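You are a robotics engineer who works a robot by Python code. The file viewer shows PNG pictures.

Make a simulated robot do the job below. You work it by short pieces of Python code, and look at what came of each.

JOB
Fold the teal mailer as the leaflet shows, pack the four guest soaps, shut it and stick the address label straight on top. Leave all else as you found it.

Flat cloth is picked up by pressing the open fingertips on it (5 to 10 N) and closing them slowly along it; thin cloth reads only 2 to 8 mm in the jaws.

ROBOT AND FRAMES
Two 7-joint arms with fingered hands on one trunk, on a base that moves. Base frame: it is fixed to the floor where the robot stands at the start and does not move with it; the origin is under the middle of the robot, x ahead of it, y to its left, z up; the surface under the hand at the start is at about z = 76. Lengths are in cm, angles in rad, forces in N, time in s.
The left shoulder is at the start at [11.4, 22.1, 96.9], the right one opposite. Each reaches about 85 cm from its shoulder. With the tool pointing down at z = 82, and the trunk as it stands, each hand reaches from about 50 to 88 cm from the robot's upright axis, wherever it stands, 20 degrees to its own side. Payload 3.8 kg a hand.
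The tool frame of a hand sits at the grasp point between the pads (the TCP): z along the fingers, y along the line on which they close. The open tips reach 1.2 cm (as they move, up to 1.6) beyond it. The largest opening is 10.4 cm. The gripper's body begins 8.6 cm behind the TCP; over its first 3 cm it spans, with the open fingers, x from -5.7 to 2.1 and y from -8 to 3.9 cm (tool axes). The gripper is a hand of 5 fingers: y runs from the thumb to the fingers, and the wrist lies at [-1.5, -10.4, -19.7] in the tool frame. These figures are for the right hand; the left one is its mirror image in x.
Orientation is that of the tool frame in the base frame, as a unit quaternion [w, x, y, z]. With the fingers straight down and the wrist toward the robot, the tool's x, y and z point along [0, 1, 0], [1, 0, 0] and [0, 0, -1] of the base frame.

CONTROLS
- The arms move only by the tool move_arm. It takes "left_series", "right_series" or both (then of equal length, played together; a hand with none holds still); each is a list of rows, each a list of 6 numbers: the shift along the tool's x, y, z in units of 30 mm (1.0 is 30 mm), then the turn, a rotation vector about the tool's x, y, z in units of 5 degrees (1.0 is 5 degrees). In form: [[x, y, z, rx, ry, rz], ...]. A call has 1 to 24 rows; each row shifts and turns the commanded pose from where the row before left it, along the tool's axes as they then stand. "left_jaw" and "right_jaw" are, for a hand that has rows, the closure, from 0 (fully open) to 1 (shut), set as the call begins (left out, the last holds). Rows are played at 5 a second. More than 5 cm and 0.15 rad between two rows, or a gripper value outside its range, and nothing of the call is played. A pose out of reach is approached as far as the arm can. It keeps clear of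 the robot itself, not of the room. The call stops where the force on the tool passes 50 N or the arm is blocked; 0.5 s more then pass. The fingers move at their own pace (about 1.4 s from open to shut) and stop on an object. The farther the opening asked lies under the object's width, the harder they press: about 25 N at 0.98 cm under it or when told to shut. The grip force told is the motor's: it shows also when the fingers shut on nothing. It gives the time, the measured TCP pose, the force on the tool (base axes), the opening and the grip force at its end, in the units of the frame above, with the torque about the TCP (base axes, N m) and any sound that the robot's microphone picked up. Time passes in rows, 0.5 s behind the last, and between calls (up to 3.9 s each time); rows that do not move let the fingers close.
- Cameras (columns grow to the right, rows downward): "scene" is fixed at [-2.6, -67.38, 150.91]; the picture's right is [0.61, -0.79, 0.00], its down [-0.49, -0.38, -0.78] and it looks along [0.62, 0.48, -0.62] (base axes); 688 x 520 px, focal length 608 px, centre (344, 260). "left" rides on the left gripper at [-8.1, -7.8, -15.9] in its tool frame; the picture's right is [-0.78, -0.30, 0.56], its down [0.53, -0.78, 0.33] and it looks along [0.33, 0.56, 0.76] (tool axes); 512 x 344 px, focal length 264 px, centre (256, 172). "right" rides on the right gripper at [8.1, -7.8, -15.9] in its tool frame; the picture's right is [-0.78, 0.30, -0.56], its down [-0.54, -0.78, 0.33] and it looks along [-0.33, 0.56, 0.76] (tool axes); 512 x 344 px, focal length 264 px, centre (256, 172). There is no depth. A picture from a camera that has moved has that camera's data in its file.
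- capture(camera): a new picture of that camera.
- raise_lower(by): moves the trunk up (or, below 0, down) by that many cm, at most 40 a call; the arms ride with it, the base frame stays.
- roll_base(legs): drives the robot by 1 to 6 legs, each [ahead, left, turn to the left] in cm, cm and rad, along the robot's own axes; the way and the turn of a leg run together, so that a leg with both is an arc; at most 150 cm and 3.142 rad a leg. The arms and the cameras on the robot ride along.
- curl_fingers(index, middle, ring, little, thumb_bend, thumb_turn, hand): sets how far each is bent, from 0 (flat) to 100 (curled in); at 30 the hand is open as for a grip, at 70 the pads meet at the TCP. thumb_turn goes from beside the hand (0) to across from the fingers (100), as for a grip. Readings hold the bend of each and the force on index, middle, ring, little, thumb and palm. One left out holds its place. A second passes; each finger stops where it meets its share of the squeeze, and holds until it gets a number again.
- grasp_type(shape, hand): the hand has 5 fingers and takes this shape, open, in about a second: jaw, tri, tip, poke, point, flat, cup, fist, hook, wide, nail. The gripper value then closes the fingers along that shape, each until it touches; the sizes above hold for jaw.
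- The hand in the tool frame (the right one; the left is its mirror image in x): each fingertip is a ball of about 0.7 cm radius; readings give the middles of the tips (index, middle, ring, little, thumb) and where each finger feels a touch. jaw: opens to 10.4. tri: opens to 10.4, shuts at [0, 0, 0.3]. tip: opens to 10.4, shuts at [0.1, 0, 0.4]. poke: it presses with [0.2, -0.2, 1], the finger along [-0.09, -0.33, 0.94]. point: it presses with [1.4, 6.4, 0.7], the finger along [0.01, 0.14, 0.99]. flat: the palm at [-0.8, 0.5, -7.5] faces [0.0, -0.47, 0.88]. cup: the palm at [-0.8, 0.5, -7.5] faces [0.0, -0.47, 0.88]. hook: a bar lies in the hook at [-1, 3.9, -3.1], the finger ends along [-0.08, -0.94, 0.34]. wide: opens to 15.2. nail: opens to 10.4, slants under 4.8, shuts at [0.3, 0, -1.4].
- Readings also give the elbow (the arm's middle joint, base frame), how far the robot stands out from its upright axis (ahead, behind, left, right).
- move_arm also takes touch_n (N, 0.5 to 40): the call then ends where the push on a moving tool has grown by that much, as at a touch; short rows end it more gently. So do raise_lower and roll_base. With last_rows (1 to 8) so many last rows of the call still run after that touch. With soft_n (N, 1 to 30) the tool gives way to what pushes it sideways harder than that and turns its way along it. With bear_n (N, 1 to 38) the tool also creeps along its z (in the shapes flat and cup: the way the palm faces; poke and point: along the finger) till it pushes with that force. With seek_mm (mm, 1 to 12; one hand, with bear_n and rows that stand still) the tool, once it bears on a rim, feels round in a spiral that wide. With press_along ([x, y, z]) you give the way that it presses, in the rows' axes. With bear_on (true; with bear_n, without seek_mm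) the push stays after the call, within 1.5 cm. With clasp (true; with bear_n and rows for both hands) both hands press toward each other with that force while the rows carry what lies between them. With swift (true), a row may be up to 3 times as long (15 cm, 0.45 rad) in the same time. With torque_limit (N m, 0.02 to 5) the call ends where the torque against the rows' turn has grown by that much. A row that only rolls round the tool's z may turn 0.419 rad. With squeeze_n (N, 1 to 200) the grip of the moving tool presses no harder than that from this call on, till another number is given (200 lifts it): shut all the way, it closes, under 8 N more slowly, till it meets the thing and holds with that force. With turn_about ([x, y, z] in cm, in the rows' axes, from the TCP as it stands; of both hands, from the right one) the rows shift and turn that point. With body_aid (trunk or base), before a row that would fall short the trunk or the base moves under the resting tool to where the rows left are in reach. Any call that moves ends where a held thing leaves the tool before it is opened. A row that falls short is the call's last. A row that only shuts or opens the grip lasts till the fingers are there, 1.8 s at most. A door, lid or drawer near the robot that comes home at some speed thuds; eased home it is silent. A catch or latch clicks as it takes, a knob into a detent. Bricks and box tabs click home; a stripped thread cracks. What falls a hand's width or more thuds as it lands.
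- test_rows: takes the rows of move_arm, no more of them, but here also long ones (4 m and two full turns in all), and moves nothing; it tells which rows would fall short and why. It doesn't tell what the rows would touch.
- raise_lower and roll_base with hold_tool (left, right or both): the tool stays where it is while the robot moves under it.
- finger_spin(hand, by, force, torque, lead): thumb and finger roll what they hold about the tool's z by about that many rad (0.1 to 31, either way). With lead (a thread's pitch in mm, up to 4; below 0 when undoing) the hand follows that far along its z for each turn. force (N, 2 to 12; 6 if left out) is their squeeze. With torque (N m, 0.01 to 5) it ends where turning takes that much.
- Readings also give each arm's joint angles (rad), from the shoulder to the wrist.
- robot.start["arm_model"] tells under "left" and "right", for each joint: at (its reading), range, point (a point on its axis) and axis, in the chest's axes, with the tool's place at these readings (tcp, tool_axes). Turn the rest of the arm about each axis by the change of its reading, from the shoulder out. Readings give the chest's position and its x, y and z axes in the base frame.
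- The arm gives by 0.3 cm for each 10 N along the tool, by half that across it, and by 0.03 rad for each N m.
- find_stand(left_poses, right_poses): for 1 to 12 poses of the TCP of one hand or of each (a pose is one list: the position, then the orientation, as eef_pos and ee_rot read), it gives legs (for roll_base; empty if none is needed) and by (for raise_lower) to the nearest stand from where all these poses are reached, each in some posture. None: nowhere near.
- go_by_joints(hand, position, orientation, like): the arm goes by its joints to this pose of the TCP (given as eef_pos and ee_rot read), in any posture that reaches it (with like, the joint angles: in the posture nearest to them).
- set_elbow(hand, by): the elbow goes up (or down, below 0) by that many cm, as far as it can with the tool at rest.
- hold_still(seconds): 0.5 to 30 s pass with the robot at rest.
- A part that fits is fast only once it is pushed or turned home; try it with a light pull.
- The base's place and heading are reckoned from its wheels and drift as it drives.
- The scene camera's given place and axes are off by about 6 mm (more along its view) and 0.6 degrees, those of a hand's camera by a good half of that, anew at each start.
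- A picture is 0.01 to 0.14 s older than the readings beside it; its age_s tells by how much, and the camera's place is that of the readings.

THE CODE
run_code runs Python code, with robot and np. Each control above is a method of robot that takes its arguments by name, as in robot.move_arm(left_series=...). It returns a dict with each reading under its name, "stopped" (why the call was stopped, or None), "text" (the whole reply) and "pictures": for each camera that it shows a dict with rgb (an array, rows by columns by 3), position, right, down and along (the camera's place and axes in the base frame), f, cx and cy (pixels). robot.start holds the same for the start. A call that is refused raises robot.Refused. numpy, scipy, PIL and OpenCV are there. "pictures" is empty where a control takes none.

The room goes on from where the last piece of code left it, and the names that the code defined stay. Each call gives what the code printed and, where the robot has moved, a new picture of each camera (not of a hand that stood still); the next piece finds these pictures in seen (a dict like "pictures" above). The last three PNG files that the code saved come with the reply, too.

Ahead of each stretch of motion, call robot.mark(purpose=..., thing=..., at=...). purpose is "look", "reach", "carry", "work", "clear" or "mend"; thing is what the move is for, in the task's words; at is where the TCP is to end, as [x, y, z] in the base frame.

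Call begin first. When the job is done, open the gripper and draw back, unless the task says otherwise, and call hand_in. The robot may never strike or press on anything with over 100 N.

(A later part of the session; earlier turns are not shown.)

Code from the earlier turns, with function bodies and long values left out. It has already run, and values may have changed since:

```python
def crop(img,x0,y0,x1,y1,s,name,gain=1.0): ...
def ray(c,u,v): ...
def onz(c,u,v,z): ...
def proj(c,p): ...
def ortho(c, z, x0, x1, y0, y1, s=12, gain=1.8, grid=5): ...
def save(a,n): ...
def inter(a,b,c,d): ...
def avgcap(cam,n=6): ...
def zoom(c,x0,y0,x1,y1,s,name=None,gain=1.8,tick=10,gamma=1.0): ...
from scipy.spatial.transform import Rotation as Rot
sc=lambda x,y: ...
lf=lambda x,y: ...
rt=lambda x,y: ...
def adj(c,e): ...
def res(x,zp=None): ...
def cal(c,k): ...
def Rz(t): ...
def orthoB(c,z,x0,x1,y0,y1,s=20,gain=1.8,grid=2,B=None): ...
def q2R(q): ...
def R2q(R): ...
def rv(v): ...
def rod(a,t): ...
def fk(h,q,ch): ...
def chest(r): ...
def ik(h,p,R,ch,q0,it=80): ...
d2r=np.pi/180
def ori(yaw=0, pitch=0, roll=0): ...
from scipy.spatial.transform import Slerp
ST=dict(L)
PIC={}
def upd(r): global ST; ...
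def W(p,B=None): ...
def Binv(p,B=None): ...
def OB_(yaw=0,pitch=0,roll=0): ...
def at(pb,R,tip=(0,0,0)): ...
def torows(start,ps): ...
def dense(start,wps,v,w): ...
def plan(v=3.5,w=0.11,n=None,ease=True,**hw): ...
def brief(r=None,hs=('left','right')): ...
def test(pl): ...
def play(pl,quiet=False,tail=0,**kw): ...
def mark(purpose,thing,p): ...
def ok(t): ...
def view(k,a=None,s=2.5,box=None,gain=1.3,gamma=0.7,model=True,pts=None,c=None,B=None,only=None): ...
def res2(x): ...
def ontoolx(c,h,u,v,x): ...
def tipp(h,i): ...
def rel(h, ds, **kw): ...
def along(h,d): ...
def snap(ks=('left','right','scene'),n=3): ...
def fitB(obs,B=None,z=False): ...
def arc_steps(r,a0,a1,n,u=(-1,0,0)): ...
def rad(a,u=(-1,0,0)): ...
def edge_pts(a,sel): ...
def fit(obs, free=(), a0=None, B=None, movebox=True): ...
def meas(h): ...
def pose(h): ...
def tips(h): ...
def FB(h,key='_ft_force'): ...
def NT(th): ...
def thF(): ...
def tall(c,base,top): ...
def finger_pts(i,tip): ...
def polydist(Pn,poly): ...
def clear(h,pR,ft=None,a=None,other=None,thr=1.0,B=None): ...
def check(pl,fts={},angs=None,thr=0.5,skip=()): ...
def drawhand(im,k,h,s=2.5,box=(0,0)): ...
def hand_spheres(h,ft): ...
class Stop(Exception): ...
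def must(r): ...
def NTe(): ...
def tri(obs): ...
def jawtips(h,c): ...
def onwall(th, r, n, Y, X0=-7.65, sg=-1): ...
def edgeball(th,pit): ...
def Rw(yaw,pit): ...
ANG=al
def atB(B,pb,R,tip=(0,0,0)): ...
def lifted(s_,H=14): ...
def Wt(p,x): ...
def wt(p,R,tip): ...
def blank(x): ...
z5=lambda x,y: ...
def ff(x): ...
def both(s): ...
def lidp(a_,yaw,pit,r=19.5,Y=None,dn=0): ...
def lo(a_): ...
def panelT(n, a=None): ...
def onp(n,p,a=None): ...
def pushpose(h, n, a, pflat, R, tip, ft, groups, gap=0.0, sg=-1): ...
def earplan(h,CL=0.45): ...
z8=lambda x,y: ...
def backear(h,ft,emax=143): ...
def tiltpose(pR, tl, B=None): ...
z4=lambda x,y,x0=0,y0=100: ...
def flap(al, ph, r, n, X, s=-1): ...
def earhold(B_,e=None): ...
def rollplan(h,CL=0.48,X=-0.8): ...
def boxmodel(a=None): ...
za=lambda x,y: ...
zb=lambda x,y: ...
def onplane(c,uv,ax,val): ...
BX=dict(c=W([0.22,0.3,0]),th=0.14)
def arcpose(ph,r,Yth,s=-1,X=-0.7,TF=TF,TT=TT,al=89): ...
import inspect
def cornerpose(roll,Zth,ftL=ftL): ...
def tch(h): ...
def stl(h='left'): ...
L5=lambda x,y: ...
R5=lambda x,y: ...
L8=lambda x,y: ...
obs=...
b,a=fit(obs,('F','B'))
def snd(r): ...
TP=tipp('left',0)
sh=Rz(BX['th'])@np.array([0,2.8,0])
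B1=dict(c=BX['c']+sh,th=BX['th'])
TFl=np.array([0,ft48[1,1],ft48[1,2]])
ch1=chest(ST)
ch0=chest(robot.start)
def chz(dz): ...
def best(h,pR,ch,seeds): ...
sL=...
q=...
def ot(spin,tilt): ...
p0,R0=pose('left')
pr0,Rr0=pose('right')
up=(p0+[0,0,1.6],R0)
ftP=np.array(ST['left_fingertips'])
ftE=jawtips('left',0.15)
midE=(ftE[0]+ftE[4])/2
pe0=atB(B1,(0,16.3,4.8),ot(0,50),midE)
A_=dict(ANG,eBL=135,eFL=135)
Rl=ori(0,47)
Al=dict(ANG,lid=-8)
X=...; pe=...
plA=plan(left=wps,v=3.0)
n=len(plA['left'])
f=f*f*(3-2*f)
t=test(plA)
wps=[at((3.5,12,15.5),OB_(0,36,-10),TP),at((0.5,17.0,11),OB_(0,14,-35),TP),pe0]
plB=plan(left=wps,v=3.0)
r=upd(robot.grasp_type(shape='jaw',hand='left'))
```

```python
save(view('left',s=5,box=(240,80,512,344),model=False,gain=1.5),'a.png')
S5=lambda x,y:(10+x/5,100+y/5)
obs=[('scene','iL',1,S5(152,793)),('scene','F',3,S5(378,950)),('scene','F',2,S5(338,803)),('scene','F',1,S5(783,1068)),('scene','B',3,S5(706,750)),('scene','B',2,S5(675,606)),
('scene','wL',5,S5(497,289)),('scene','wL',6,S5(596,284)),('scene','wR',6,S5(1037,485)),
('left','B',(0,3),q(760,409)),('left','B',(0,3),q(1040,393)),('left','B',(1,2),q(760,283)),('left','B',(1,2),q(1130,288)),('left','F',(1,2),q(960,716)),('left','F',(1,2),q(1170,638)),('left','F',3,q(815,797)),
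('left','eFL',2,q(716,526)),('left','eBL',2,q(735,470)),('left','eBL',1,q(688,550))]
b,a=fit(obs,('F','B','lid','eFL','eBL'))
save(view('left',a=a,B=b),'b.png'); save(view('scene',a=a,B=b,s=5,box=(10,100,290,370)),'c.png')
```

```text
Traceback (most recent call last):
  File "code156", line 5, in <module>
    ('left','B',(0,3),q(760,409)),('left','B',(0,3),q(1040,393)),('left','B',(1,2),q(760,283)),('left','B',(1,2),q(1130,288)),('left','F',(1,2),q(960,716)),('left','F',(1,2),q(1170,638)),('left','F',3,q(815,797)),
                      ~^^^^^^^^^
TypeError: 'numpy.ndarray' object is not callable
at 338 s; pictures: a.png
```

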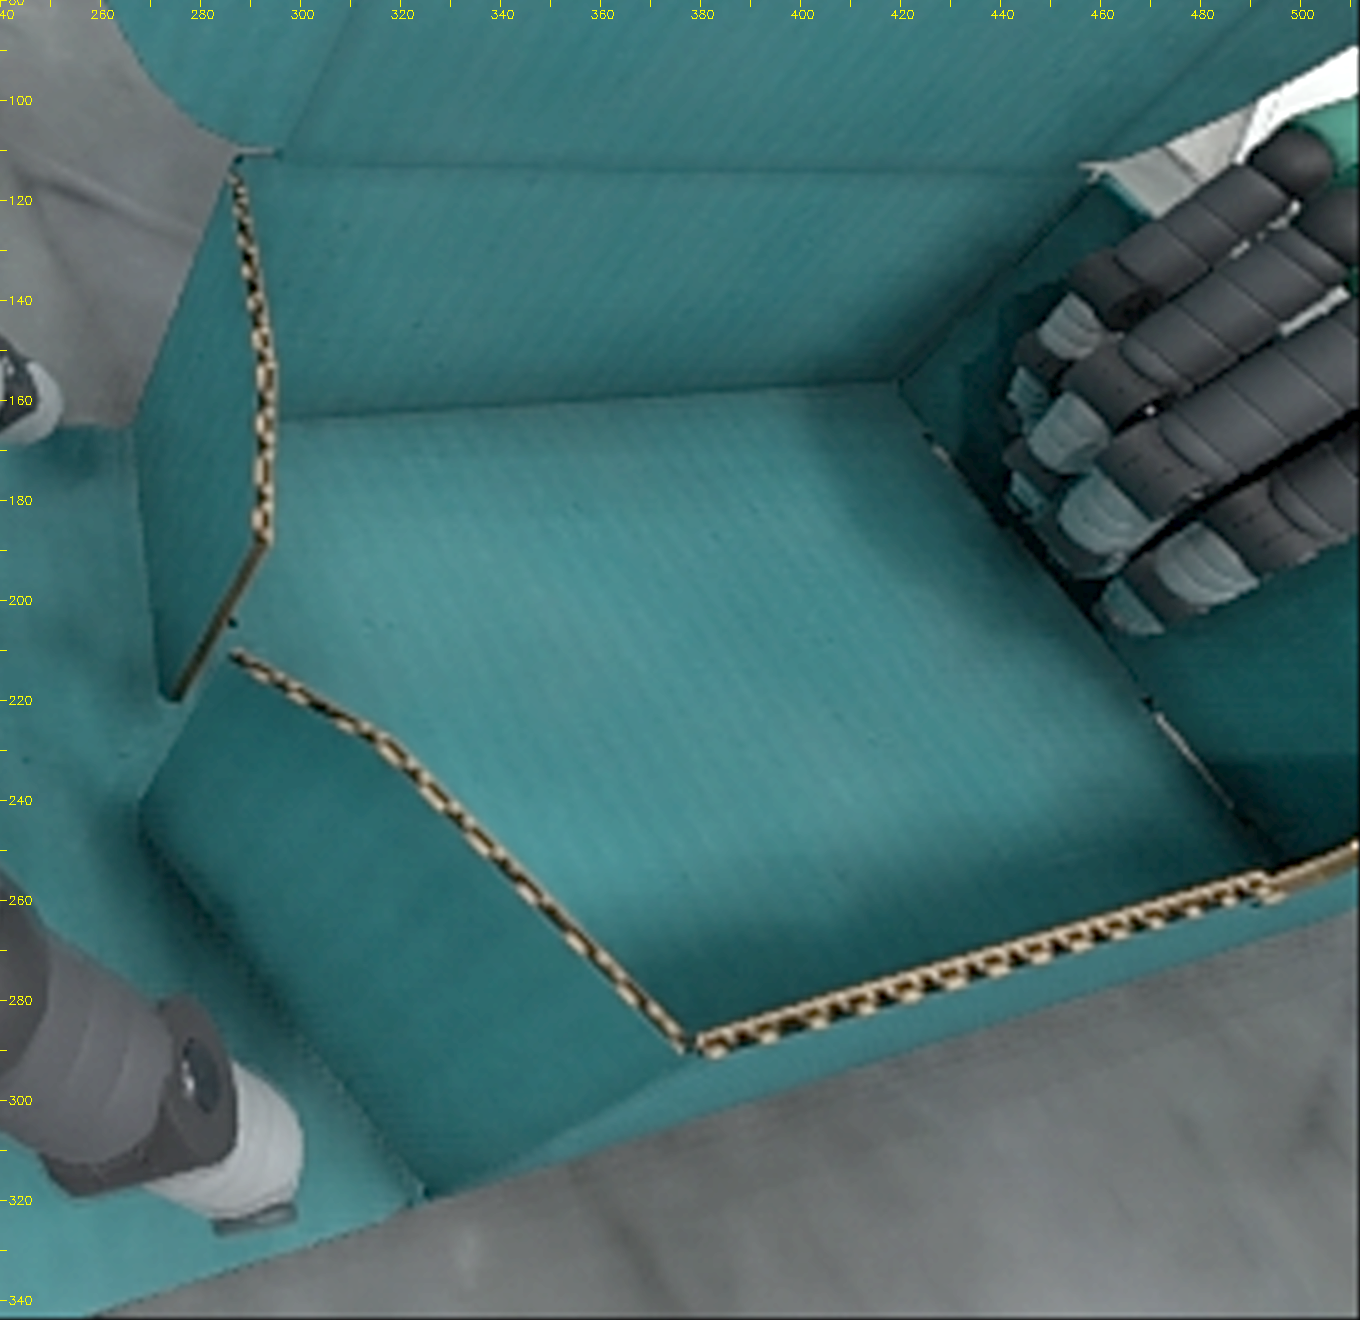

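```python
Q=lambda x,y:(x/2.5,y/2.5); L5=lambda x,y:(240+x/5,80+y/5)
obs=[('scene','iL',1,S5(152,793)),('scene','F',3,S5(378,950)),('scene','F',2,S5(338,803)),('scene','F',1,S5(783,1068)),('scene','B',3,S5(706,750)),('scene','B',2,S5(675,606)),
('scene','wL',5,S5(497,289)),('scene','wL',6,S5(596,284)),('scene','wR',6,S5(1037,485)),
('left','B',(0,3),L5(290,419)),('left','B',(0,3),L5(890,380)),('left','B',(1,2),L5(300,163)),('left','B',(1,2),L5(1070,174)),('left','F',(1,2),L5(710,1034)),('left','F',(1,2),L5(1260,874)),
('left','eFL',2,L5(234,654)),('left','eBL',2,L5(264,540)),('left','eBL',3,L5(266,370)),('left','eFL',3,L5(388,742))]
b,a=fit(obs,('F','B','lid','eFL','eBL'))
save(view('left',a=a,B=b),'b.png'); save(view('scene',a=a,B=b,s=5,box=(10,100,290,370)),'c.png')
cL=PIC['left']; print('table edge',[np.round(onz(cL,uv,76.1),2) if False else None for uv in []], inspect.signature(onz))
```

```text
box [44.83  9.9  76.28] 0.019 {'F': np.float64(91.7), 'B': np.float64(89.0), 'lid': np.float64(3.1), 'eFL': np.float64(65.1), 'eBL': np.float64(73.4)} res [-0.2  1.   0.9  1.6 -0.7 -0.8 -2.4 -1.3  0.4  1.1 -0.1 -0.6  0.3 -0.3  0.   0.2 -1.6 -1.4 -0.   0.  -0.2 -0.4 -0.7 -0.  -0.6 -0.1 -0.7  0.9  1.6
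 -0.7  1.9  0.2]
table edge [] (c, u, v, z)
at 338 s; pictures: b.png, c.png
```

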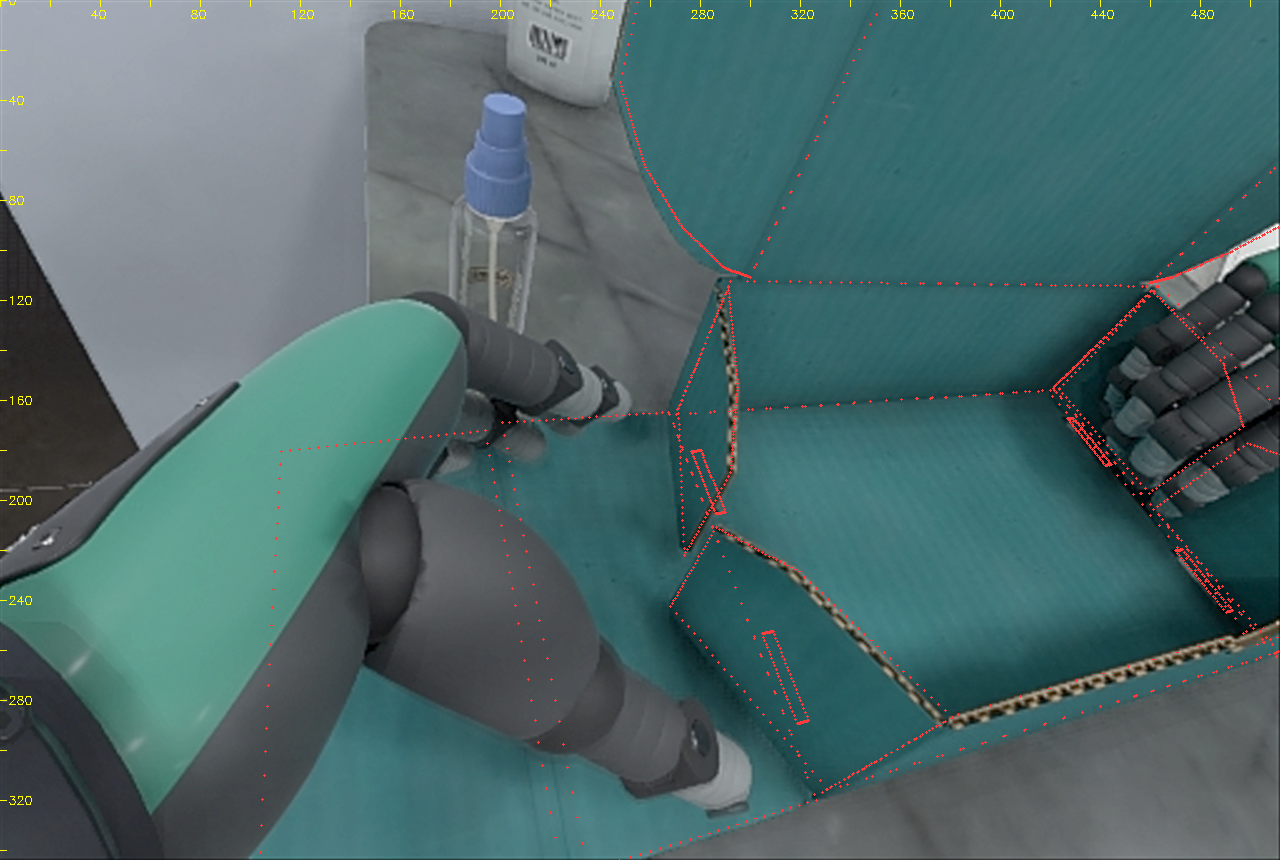

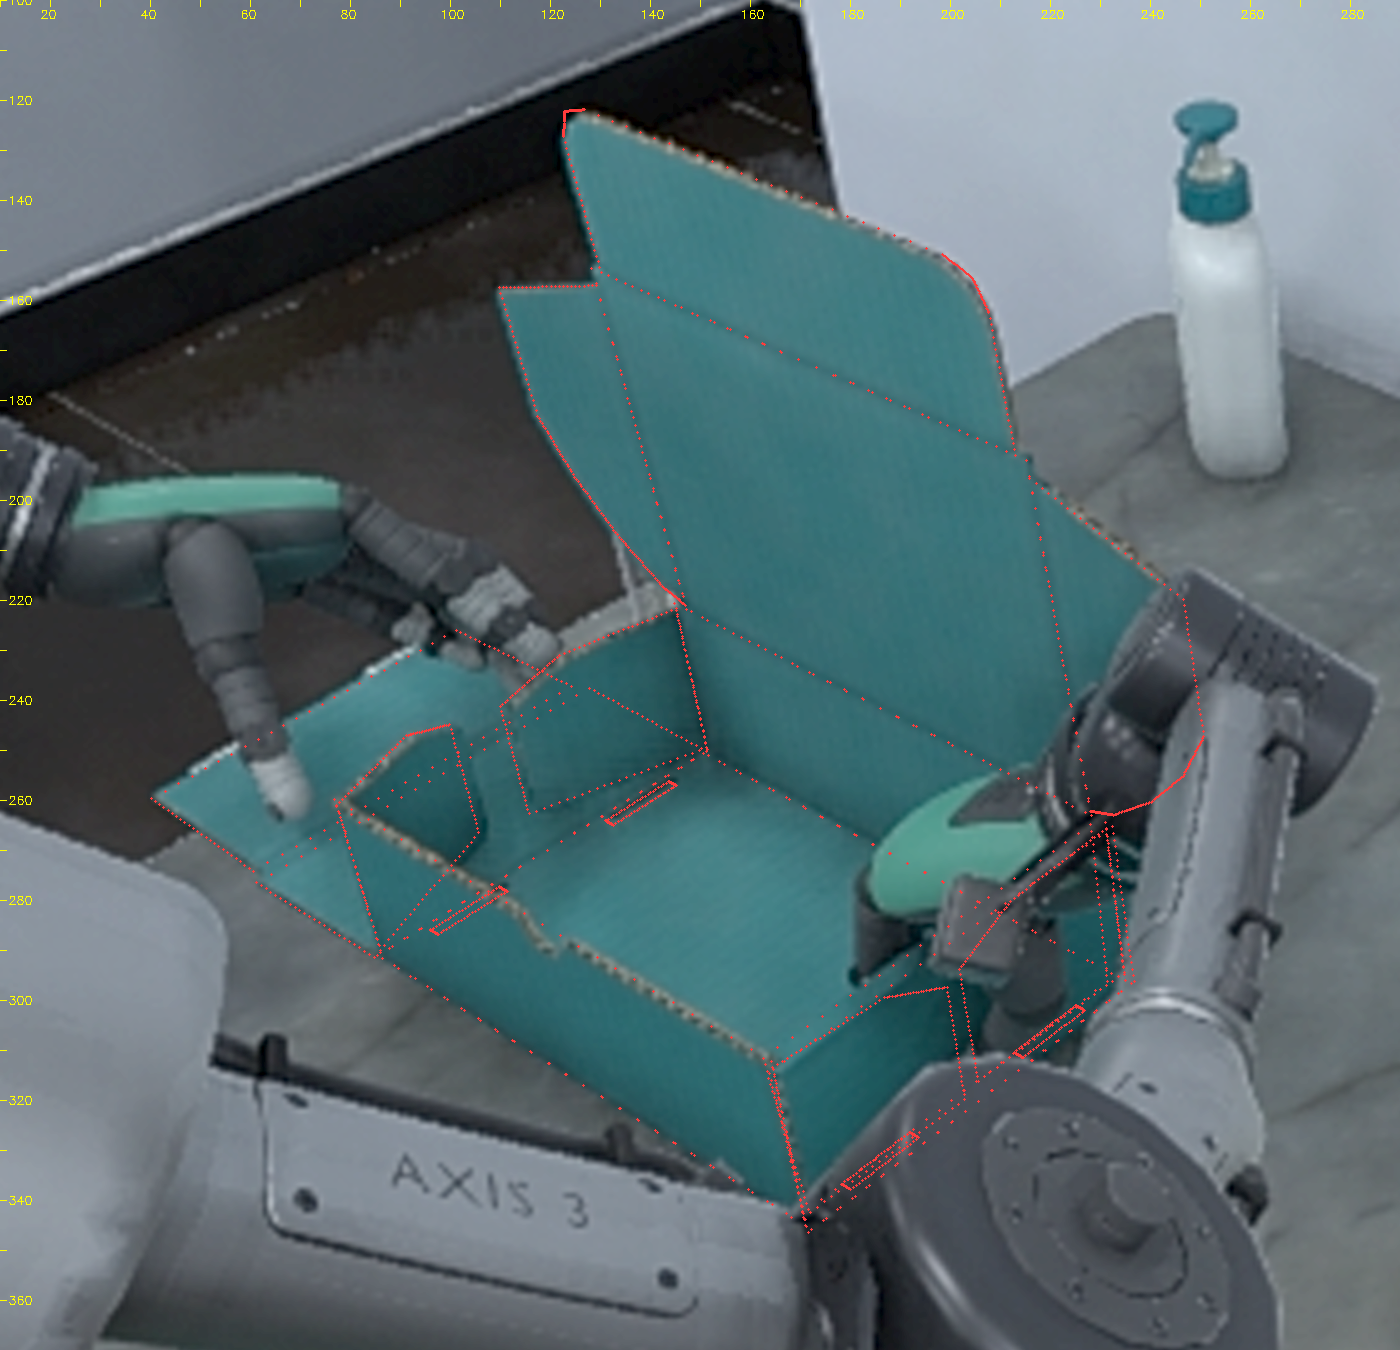

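```python
BX.update(b); ANG.update({k:float(a[k]) for k in ('F','B','lid','eFL','eBL')})
Re=Rz(BX['th'])@ot(0,50)
e1=at((0.1,13.6,4.8),Re,midE); e2=at((0.1,9.6,4.8),Re,midE)
mark('work','left ears of the mailer',e2[0])
r=must(play(plan(left=[e1],v=1.0),left_jaw=0.15,quiet=True))
r=play(plan(left=[e2],v=0.5,ease=False),touch_n=10); stl()
snap(('left',),3); save(view('left',a=dict(ANG,eFL=135,eBL=135)),'a.png')
```

```text
t 341.6 stopped: None
  left B [ 0.05 10.17  4.73] F [-0.5, 1.2, 0.8] T [-0.03, -0.02, -0.02] gap 8.66 ff [1.0, 0.0, 0.0, 0.1, 1.2, 0.0] q [0.5, 1.15, -1.15, 1.64, -0.38, 0.21, 2.42]
   ['left_touch: [[-0.99, 5.16, 1.16], -, -, -, [-0.35, -5.22, 1.18]]', 'right_touch: [[0.67, 1.84, 0.35], [-0.97, 1.65, 0.21], [-2.56, 1.5, -0.05], -, [0.14, 0.77, -0.08]]', "left joints allow a turn about the tool's z of: [1.745, -0.175]", 'stops so far: 1, the hardest at 52 N']
  tips [[4.84, 9.42, 4.78], [5.1, 10.59, 3.56], [-4.53, 9.96, 4.45]] touch [[5.21, 8.62, 4.74], None, None, None, [-5.17, 9.06, 4.26]] ff [1.0, 0.0, 0.0, 0.1, 1.2, 0.0] bend [38.0, 37.0, 36.0, 37.0, 37.0, 99.0]
at 342 s; pictures: scene, left, a.png
```

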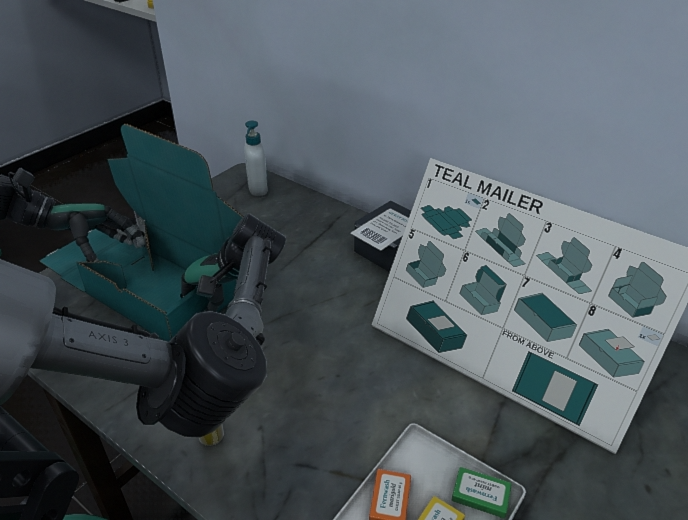

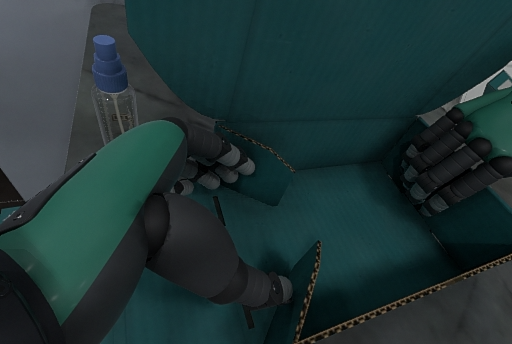

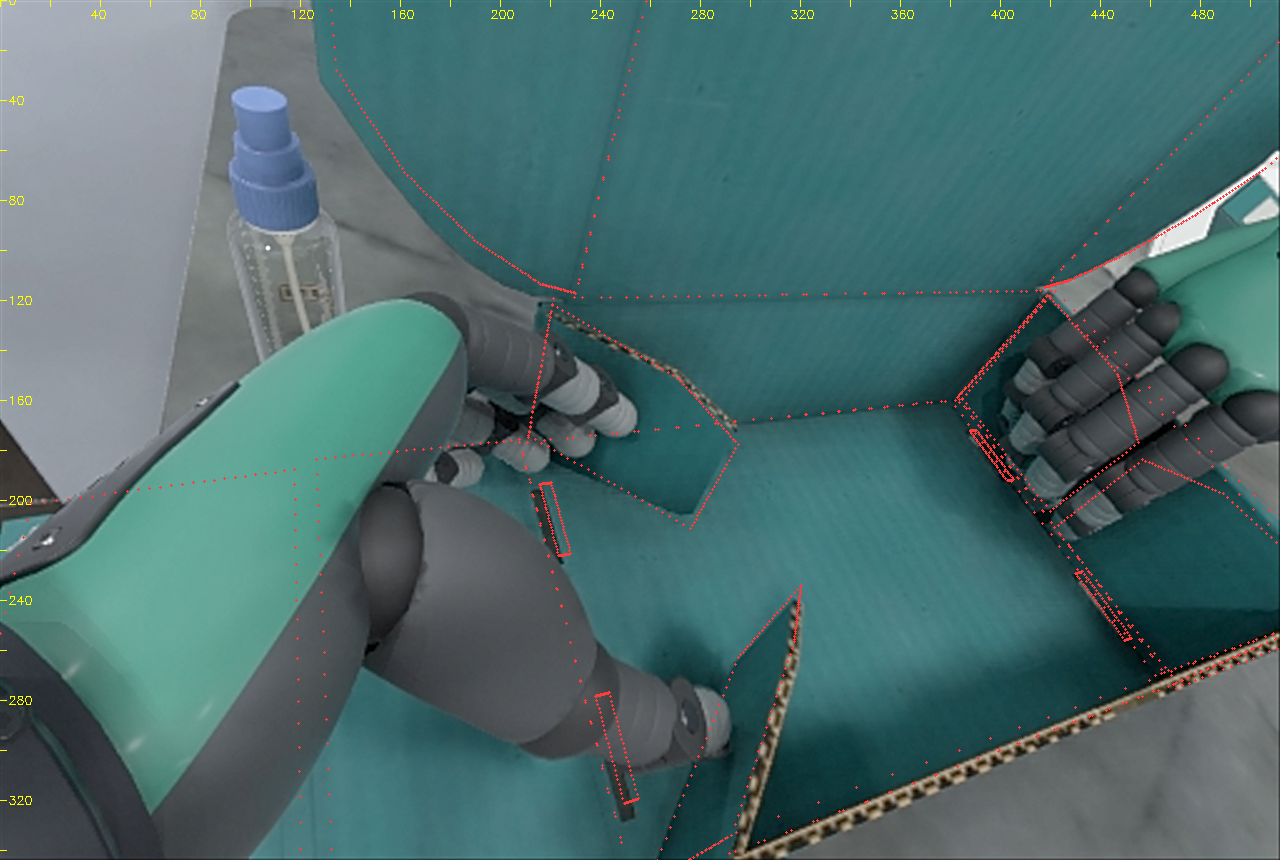

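```python
e3=at((0.1,8.3,4.8),Re,midE)
r=play(plan(left=[e3],v=0.4,ease=False),touch_n=5,left_jaw=0.08); stl()
ft48=jawtips('left',0.48); TI=ft48[0].copy()
def RO(spin,tilt): return Rz(BX['th'])@ot(spin,tilt)
s0=at((-1.4,28.8,-2.4),RO(15,55),TI)
wps=[at((0.1,12.5,5.0),Re,midE),at((0,20,5.8),Re,midE),at((1.5,27.5,5.0),RO(10,52),TI),at((-0.8,29.6,1.2),RO(15,55),TI)]
pl=plan(left=wps,v=2.5); check(pl,{'left':jawtips('left',0.1)},dict(ANG,eFL=135,eBL=135),thr=0.5); t=test(pl)
test(plan(left=wps+[s0,at((-1.4,25.7,-2.2),RO(15,55),TI)],v=2.5))
```

```text
t 343.2 stopped: None
  left B [0.08 8.69 4.81] F [-0.3, 1.7, 0.0] T [0.0, -0.04, 0.0] gap 9.51 ff [0.3, 0.8, 0.1, 0.1, 1.2, 0.0] q [0.55, 1.14, -1.21, 1.67, -0.4, 0.15, 2.45]
   ['left_touch: [[-1.02, 6.25, 0.83], [1.0, 7.04, -0.91], -, -, [-0.31, -6.41, 0.79]]', 'right_touch: [[0.63, 1.82, 0.34], [-0.99, 1.66, 0.21], [-2.66, 1.46, -0.02], -, [0.21, 0.86, -0.04]]', "left joints allow a turn about the tool's z of: [1.745, 0.0]", 'stops so far: 1, the hardest at 52 N']
  tips [[5.58, 8.02, 4.92], [5.55, 9.08, 3.79], [-5.64, 8.61, 4.63]] touch [[6.32, 7.36, 5.04], [7.12, 9.99, 4.64], None, None, [-6.34, 7.91, 4.53]] ff [0.3, 0.8, 0.1, 0.1, 1.2, 0.0] bend [32.0, 33.0, 34.0, 33.0, 35.0, 98.0]
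check left {'f3t-table': (-1.7, 11), 'tht-table': (-1.7, 11), 'f2t-table': (-1.5, 11), 'f3-table': (-1.1, 11), 'th-table': (-0.8, 11), 'f0t-eBL': (-0.7, 0), 'tht-eFL': (-0.6, 0), 'f1t-table': (-0.4, 11), 'f2-table': (-0.4, 11), 'f1t-eBL': (-0.1, 0), 'f0-eBL': (0.2, 0)}
test 12 rows: every row is in reach
left fingertips at the last pose, as now bent (base frame): [[45.5, 39.1, 77.8], [45.9, 40.0, 76.5], [46.3, 41.3, 75.4], [46.6, 43.6, 75.2], [34.8, 41.0, 75.1]]
test 14 rows: left hand would fall short: row 12 (row 12: the arm is stretched; short by 0.5 cm and 0.0 rad; another posture of the arm reaches the last pose; with body_aid the robot looks for a place from which the rows are in reach)
left fingertips at the last pose, as now bent (base frame): [[45.0, 35.2, 74.5], [45.4, 36.1, 73.1], [45.8, 37.3, 72.1], [46.0, 39.7, 71.8], [34.3, 37.1, 71.7]]
at 343 s; pictures: scene, left
```

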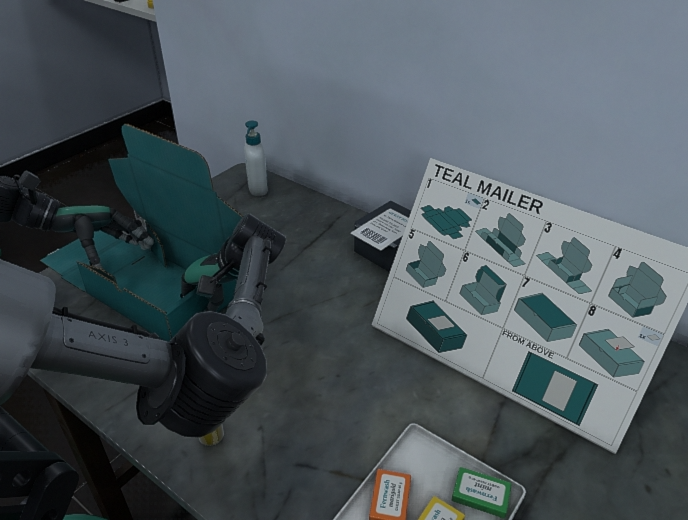

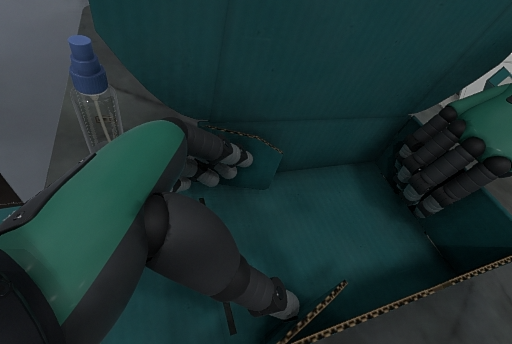

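```python
mark('clear','left ears of the mailer',at((0,16.5,5.4),Re,midE)[0])
r=must(play(plan(left=[at((0.1,12.5,5.0),Re,midE),at((0,16.5,5.4),Re,midE)],v=2.0),left_jaw=0.2,quiet=True))
snap(n=4); save(view('left',a=dict(ANG,eFL=90,eBL=90)),'a.png'); save(view('right',a=dict(ANG,eFL=90,eBL=90)),'b.png'); save(view('scene',a=dict(ANG,eFL=90,eBL=90),s=5,box=(10,100,290,370)),'c.png')
```

```text
Traceback (most recent call last):
  File "code160", line 2, in <module>
    r=must(play(plan(left=[at((0.1,12.5,5.0),Re,midE),at((0,16.5,5.4),Re,midE)],v=2.0),left_jaw=0.2,quiet=True))
  File "code38", line 4, in must
    if r['stopped']: raise Stop(r['stopped'])
                     ^^^^^^^^^^^^^^^^^^^^^^^^
Stop: stopped in row 5 (left hand): the held thing left the tool; the commanded pose is now the measured one
at 345 s; pictures: scene, left
```

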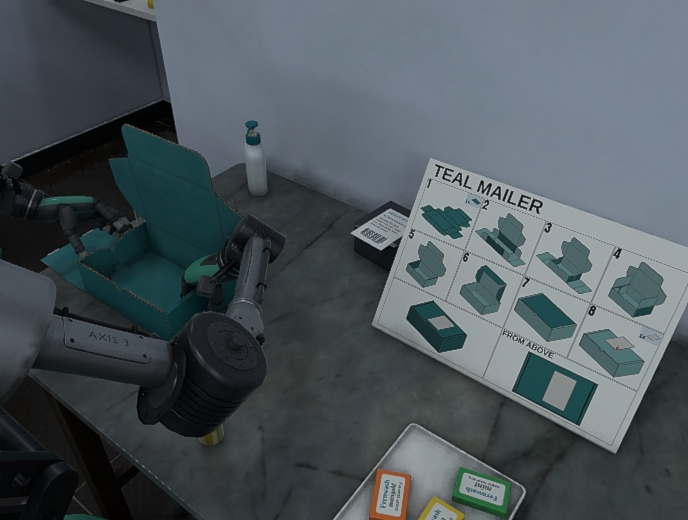

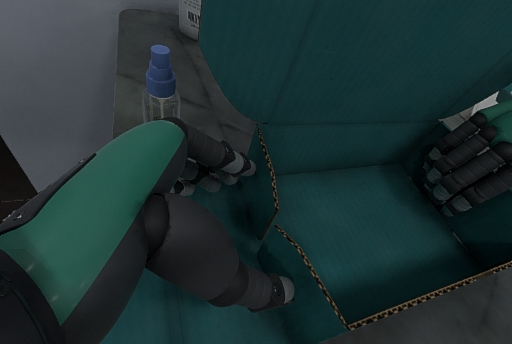

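```python
brief(None); stl()
snap(n=4); save(view('left',a=dict(ANG,eFL=90,eBL=90),s=5,box=(220,80,512,344)),'a.png'); save(view('right',a=dict(ANG,eFL=90,eBL=90)),'b.png'); save(view('scene',a=dict(ANG,eFL=90,eBL=90),s=5,box=(10,100,290,370)),'c.png')
```

```text
t 344.9 stopped: stopped in row 5 (left hand): the held thing left the tool; the commanded pose is now the measured one
  left B [ 0.25 13.63  5.12] F [0.6, 0.4, 0.3] T [0.01, -0.03, 0.03] gap 8.61 ff [0.1, 0.1, 0.0, 0.0, 0.0, 0.0] q [0.45, 1.19, -1.08, 1.6, -0.32, 0.29, 2.37]
  right B [  0.13 -12.9    1.83] F [-0.3, 0.1, 0.8] T [0.04, 0.02, 0.0] gap 1.68 ff [13.1, 4.3, 1.8, 0.1, 18.7, 0.1] q [0.78, 0.44, -1.06, 1.26, 1.5, -1.11, -1.23]
  tips [[4.98, 12.86, 5.14], [5.14, 14.05, 4.02], [-4.63, 13.45, 5.01]] touch [[6.5, 12.37, 5.34], [7.28, 15.0, 4.89], None, None, [-6.16, 12.8, 4.89]] ff [0.1, 0.1, 0.0, 0.0, 0.0, 0.0] bend [36.0, 38.0, 38.0, 40.0, 39.0, 98.0]
at 345 s; pictures: a.png, b.png, c.png
```

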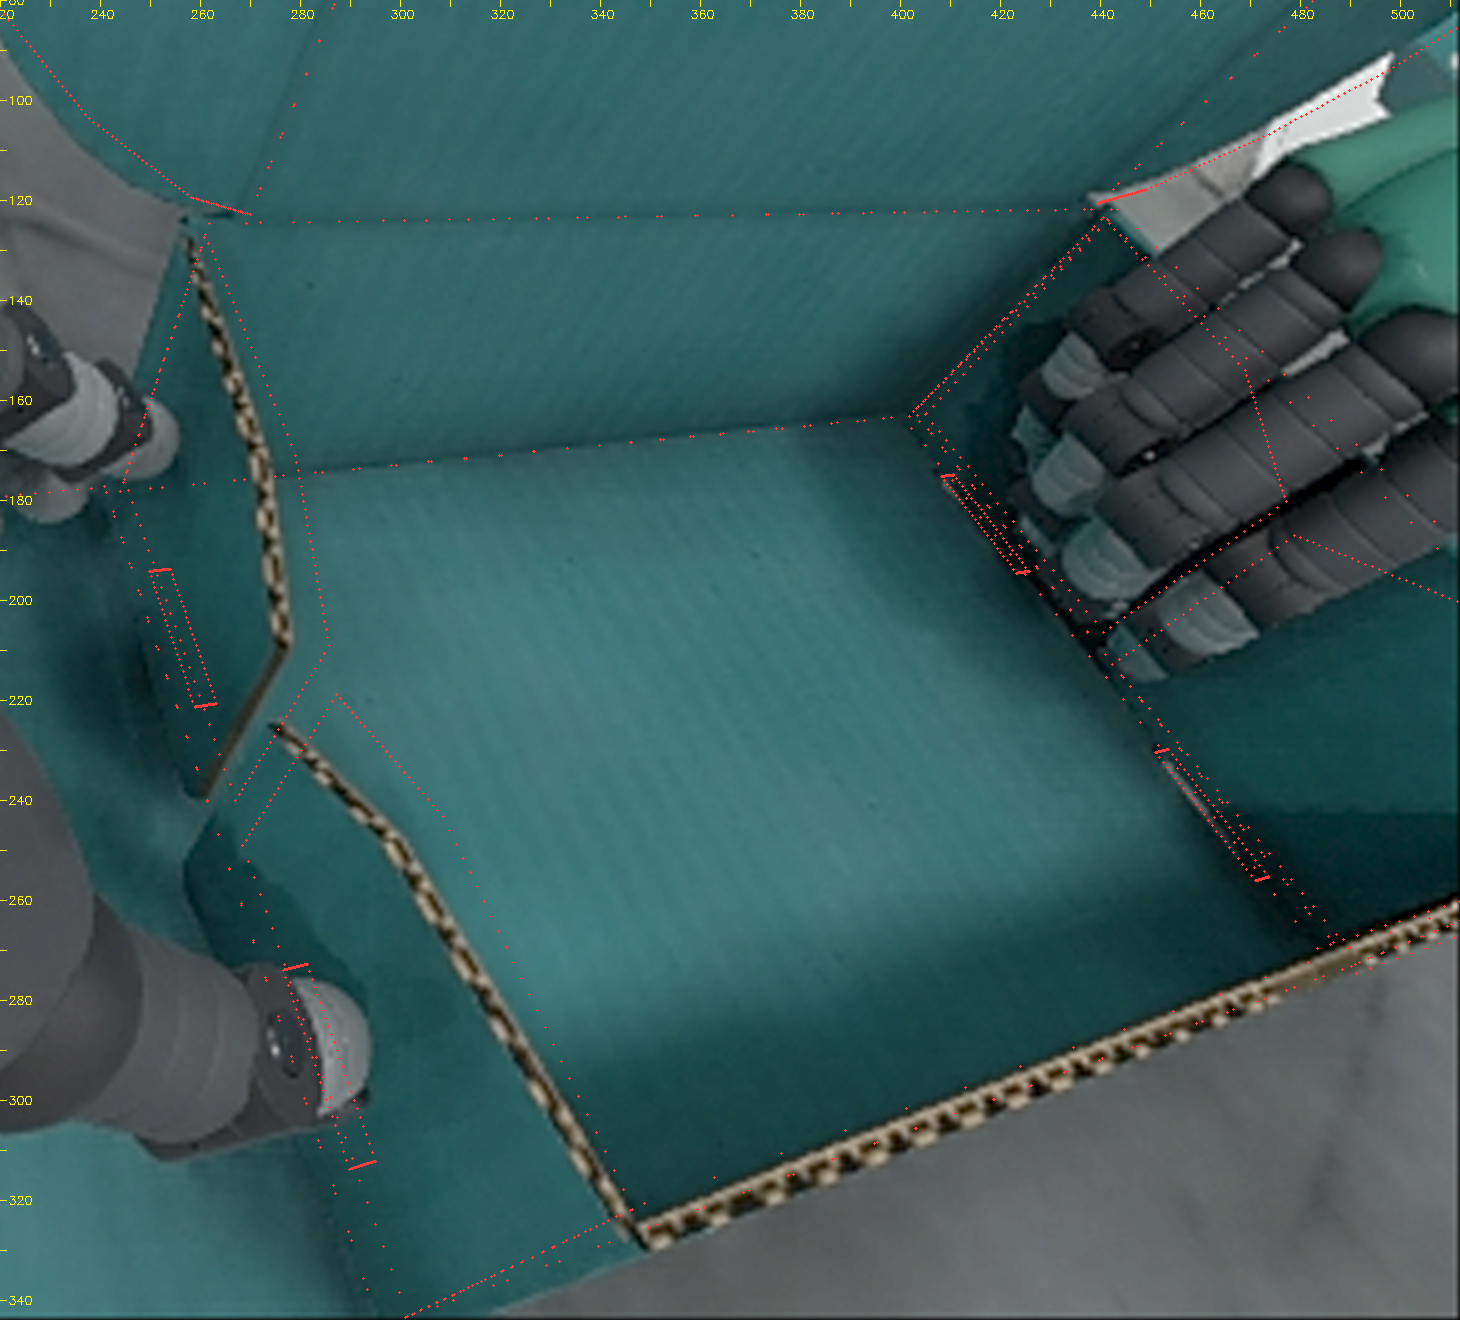

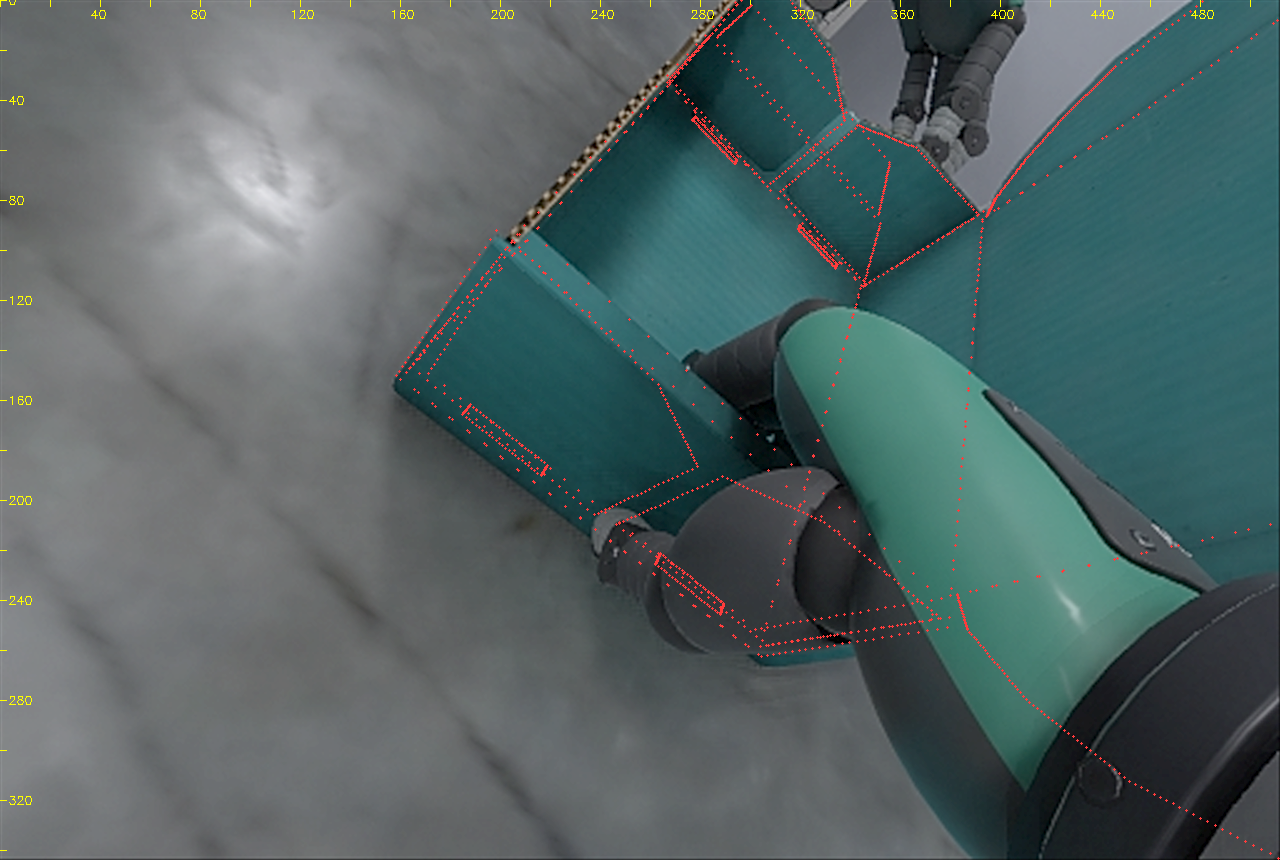

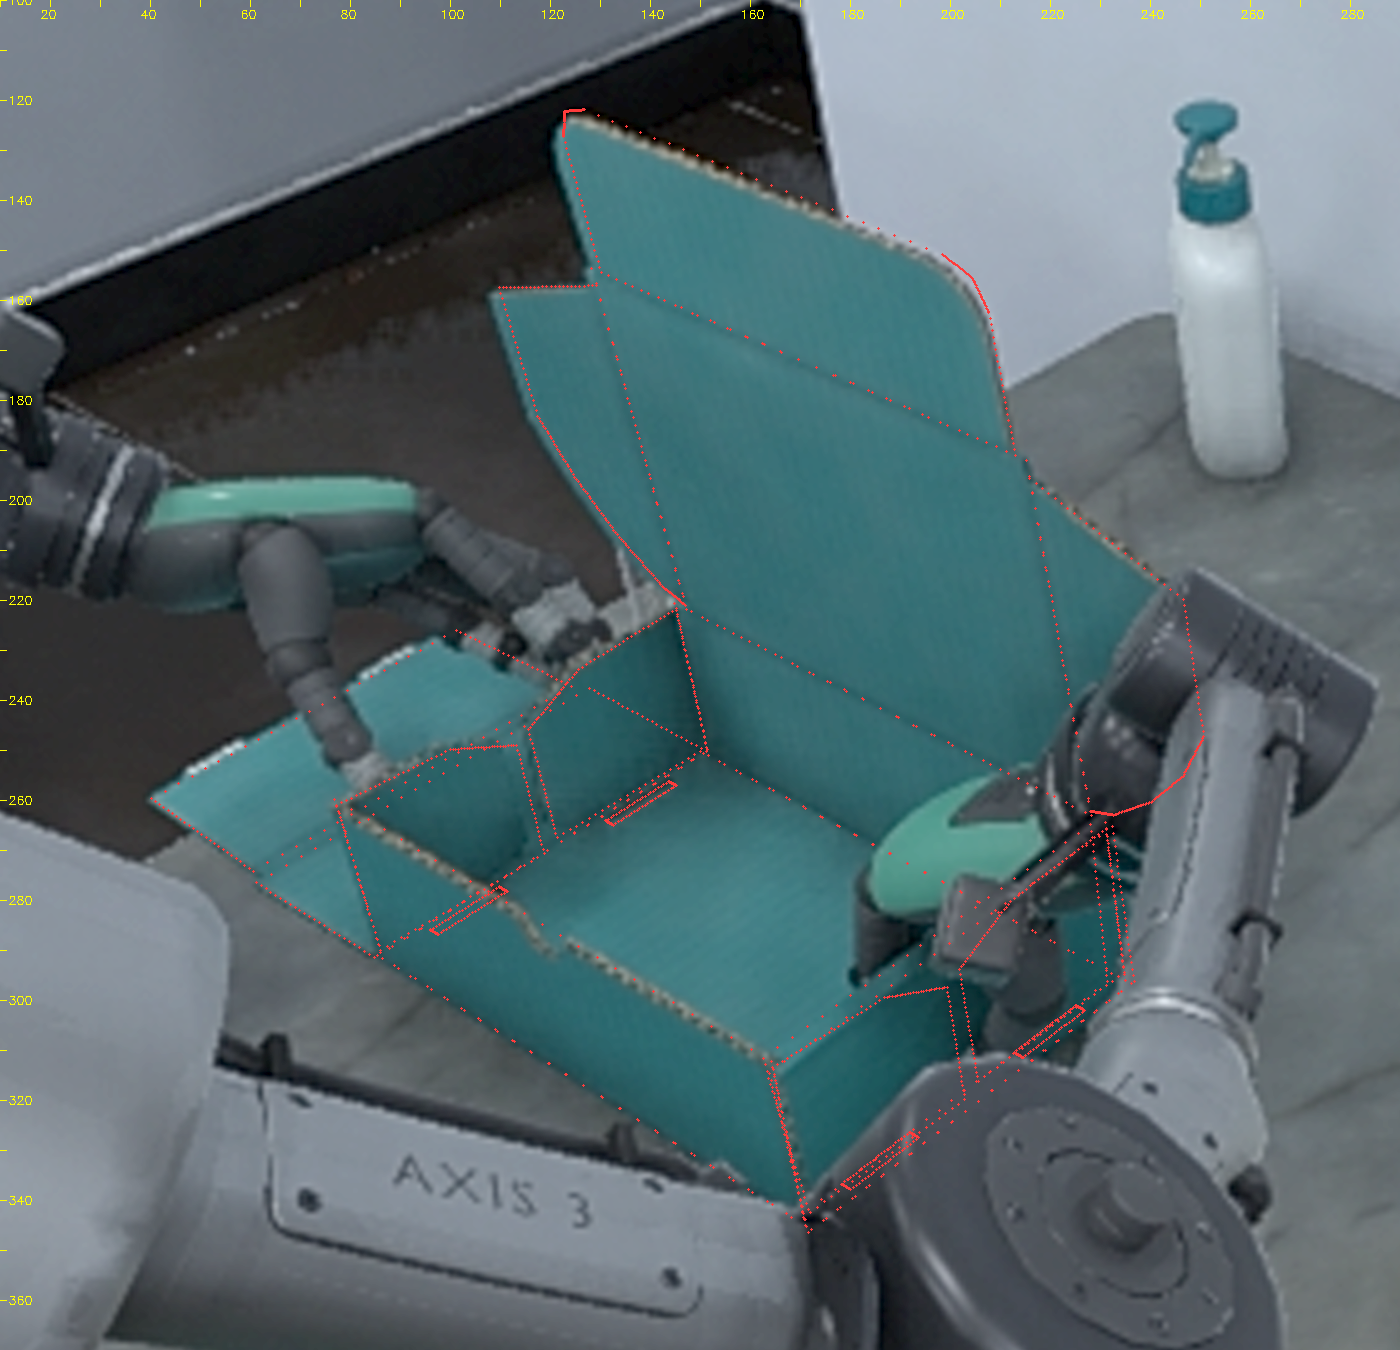

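```python
ANG.update(eFL=83,eBL=86,F=91,B=89.3,lid=3.3); BX['c']=np.array([44.8,10.0,76.28])
XI=-1.5
def st(al,ph): return dict(ANG,oL=al,sL=ph/2,iL=ph/2,eFL=max(ANG['eFL'],min(90,al)),eBL=max(ANG['eBL'],min(90,al)))
seq=[(0,0,5.9,10,50),(10,5,5.75,14,52),(22,12,5.55,24,54),(34,19,5.3,37,53),(46,27,5.05,52,50),(60,36,4.8,68,46),(74,45,4.55,82,42),(85,55,4.3,90,38),(89,70,4.05,90,34),(89.5,90,3.8,90,31)]
def sp(al,ph,r,spin,tilt): return at(flap(al,ph,r,0.9,XI,1),RO(spin,tilt),TI)
def clr2(h,pR,ft,a,thr=0.6):
    c=clear(h,pR,ft,a,thr=thr); c={k:v for k,v in c.items() if 'table' not in k}
    Pn,rr,nm=hand_spheres(h,ft); Pw=Pn@pR[1].T+pR[0]
    d=np.hypot(np.maximum(Pw[:,1]-33.6,0),np.maximum(Pw[:,2]-76.1,0))-rr
    if d.min()<thr: c['TABLE-'+nm[d.argmin()]]=round(d.min(),1)
    return c
PS=[sp(*s) for s in seq]
for s,p in zip(seq,PS): print(s,np.round(flap(s[0],s[1],s[2],0.9,XI,1),1),clr2('left',p,ft48,st(s[0],max(s[1],0.01)) if s[0] else st(0.5,0)))
R0_=RO(10,50)
ap=[at((3,20,5.8),RO(3,50),TI),at((0.5,26.5,4.6),RO(8,50),TI),at((XI,28.7,0.8),R0_,TI),at((XI,27.5,-1.5),R0_,TI),at((XI,25.9,-2.3),R0_,TI)]
plap=plan(left=ap,v=2.2)
for p in plap['left']: print(np.round(Binv(p[0]+p[1]@TI),1),clr2('left',p,ft48,st(0.5,0)))
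test(plap); test(plan(left=ap+PS,v=4))
```

```text
(0, 0, 5.9, 10, 50) [-1.5 25.7 -0.9] {'f0-iL': -0.5, 'f0t-iL': -0.4, 'f1-iL': 0.5}
(10, 5, 5.75, 14, 52) [-1.5 25.5  2. ] {'f0-iL': -0.7, 'f0t-iL': -0.4}
(22, 12, 5.55, 24, 54) [-1.5 24.3  5.4] {'f0-iL': -0.5, 'f0t-iL': -0.2}
(34, 19, 5.3, 37, 53) [-1.5 22.3  8.3] {'f0-iL': -0.1, 'f0t-iL': 0.0}
(46, 27, 5.05, 52, 50) [-1.5 19.6 10.4] {'f0t-iL': 0.1, 'f0-iL': 0.3}
(60, 36, 4.8, 68, 46) [-1.5 16.  11.9] {'f0t-iL': 0.1, 'f1t-iL': 0.5}
(74, 45, 4.55, 82, 42) [-1.5 12.3 12.1] {'f0t-iL': 0.1, 'f1t-iL': 0.2}
(85, 55, 4.3, 90, 38) [-1.5  9.5 11.4] {'f1t-iL': 0.1, 'f0t-iL': 0.1, 'f2t-iL': 0.5}
(89, 70, 4.05, 90, 34) [-1.5  8.1 10.2] {'f1t-iL': 0.1, 'f0t-iL': 0.1, 'f2t-iL': 0.6}
(89.5, 90, 3.8, 90, 31) [-1.5  7.6  8.7] {'f1t-iL': 0.1, 'f0t-iL': 0.1, 'f2t-iL': 0.6}
[ 3.6 14.   5.5] {}
[ 3.5 16.1  5.7] {}
[ 3.3 18.2  5.8] {}
[ 3.  20.3  5.8] {}
[ 2.4 22.4  5.7] {}
[ 1.6 24.5  5.3] {}
[ 0.7 26.2  4.7] {}
[-0.3 27.5  3.6] {}
[-1.3 28.6  1.7] {}
[-1.5 28.4 -0.3] {}
[-1.5 27.  -1.9] {'f0-iL': 0.4}
[-1.5 25.9 -2.3] {'f0-iL': 0.0}
test 12 rows: every row is in reach
left fingertips at the last pose, as now bent (base frame): [[44.1, 35.6, 73.9], [44.6, 36.7, 72.9], [44.8, 38.1, 71.9], [45.0, 40.2, 71.8], [34.8, 37.0, 72.5]]
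test 22 rows: every row is in reach
left fingertips at the last pose, as now bent (base frame): [[43.2, 16.3, 85.6], [44.8, 16.2, 85.8], [46.4, 16.5, 86.2], [47.9, 17.3, 87.5], [43.6, 24.6, 80.9]]
at 345 s; pictures: scene
```

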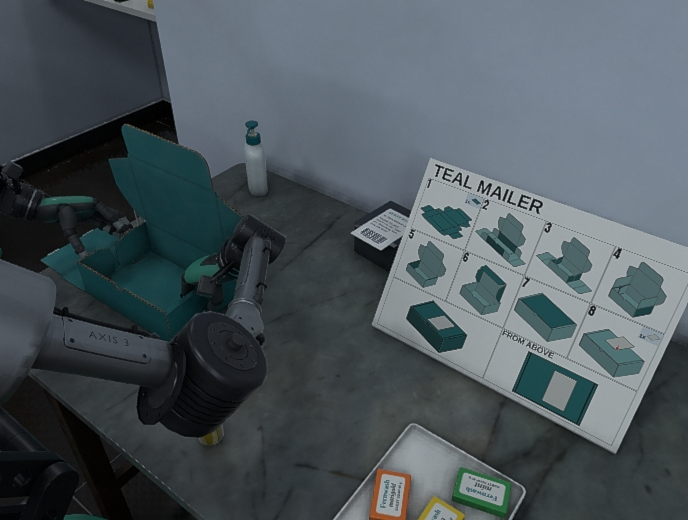

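```python
mark('reach','left side flap of the mailer',ap[-1][0])
r=must(play(plap,left_jaw=0.48,quiet=True)); stl()
mark('work','left side flap of the mailer',PS[5][0])
pl=plan(left=PS[:6],v=1.6,w=0.09)
r=play(pl); stl()
snap(n=3); A_=st(60,36); save(view('left',a=A_),'a.png'); save(view('right',a=A_),'b.png'); save(view('scene',a=A_,s=5,box=(10,100,290,370)),'c.png')
```

```text
tips [[-1.63, 25.82, -2.32], [-1.33, 26.91, -3.56], [-8.25, 27.01, -3.59]] touch [[1.15, 24.92, -1.89], [2.26, 27.45, -2.19], None, None, [-11.21, 26.76, -4.09]] ff [0.0, 0.0, 0.0, 0.0, 0.2, 0.0] bend [49.0, 50.0, 49.0, 49.0, 49.0, 100.0]
t 351.2 stopped: None
  left B [-2.3  18.72  9.7 ] F [-0.1, 0.8, -0.4] T [-0.05, -0.01, 0.05] gap 5.37 ff [0.1, 1.7, 0.0, 0.0, 0.0, 0.0] q [0.46, 1.01, -0.82, 1.1, -0.39, 1.33, 1.36]
   ['left_touch: [-, [0.74, 6.21, -3.48], -, -, -]', 'right_touch: [[0.6, 1.71, 0.34], [-0.92, 1.78, 0.68], [-2.7, 1.49, 0.32], -, [0.1, 0.5, -0.12]]', "left joints allow a turn about the tool's z of: [4.538, -1.222]", 'stops so far: 1, the hardest at 52 N']
  tips [[-1.61, 16.1, 11.82], [-0.06, 16.55, 11.42], [-3.61, 20.73, 7.19]] touch [None, [0.69, 17.41, 16.07], None, None, None] ff [0.1, 1.7, 0.0, 0.0, 0.0, 0.0] bend [49.0, 50.0, 49.0, 49.0, 49.0, 100.0]
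at 351 s; pictures: scene, left, a.png, b.png, c.png
```

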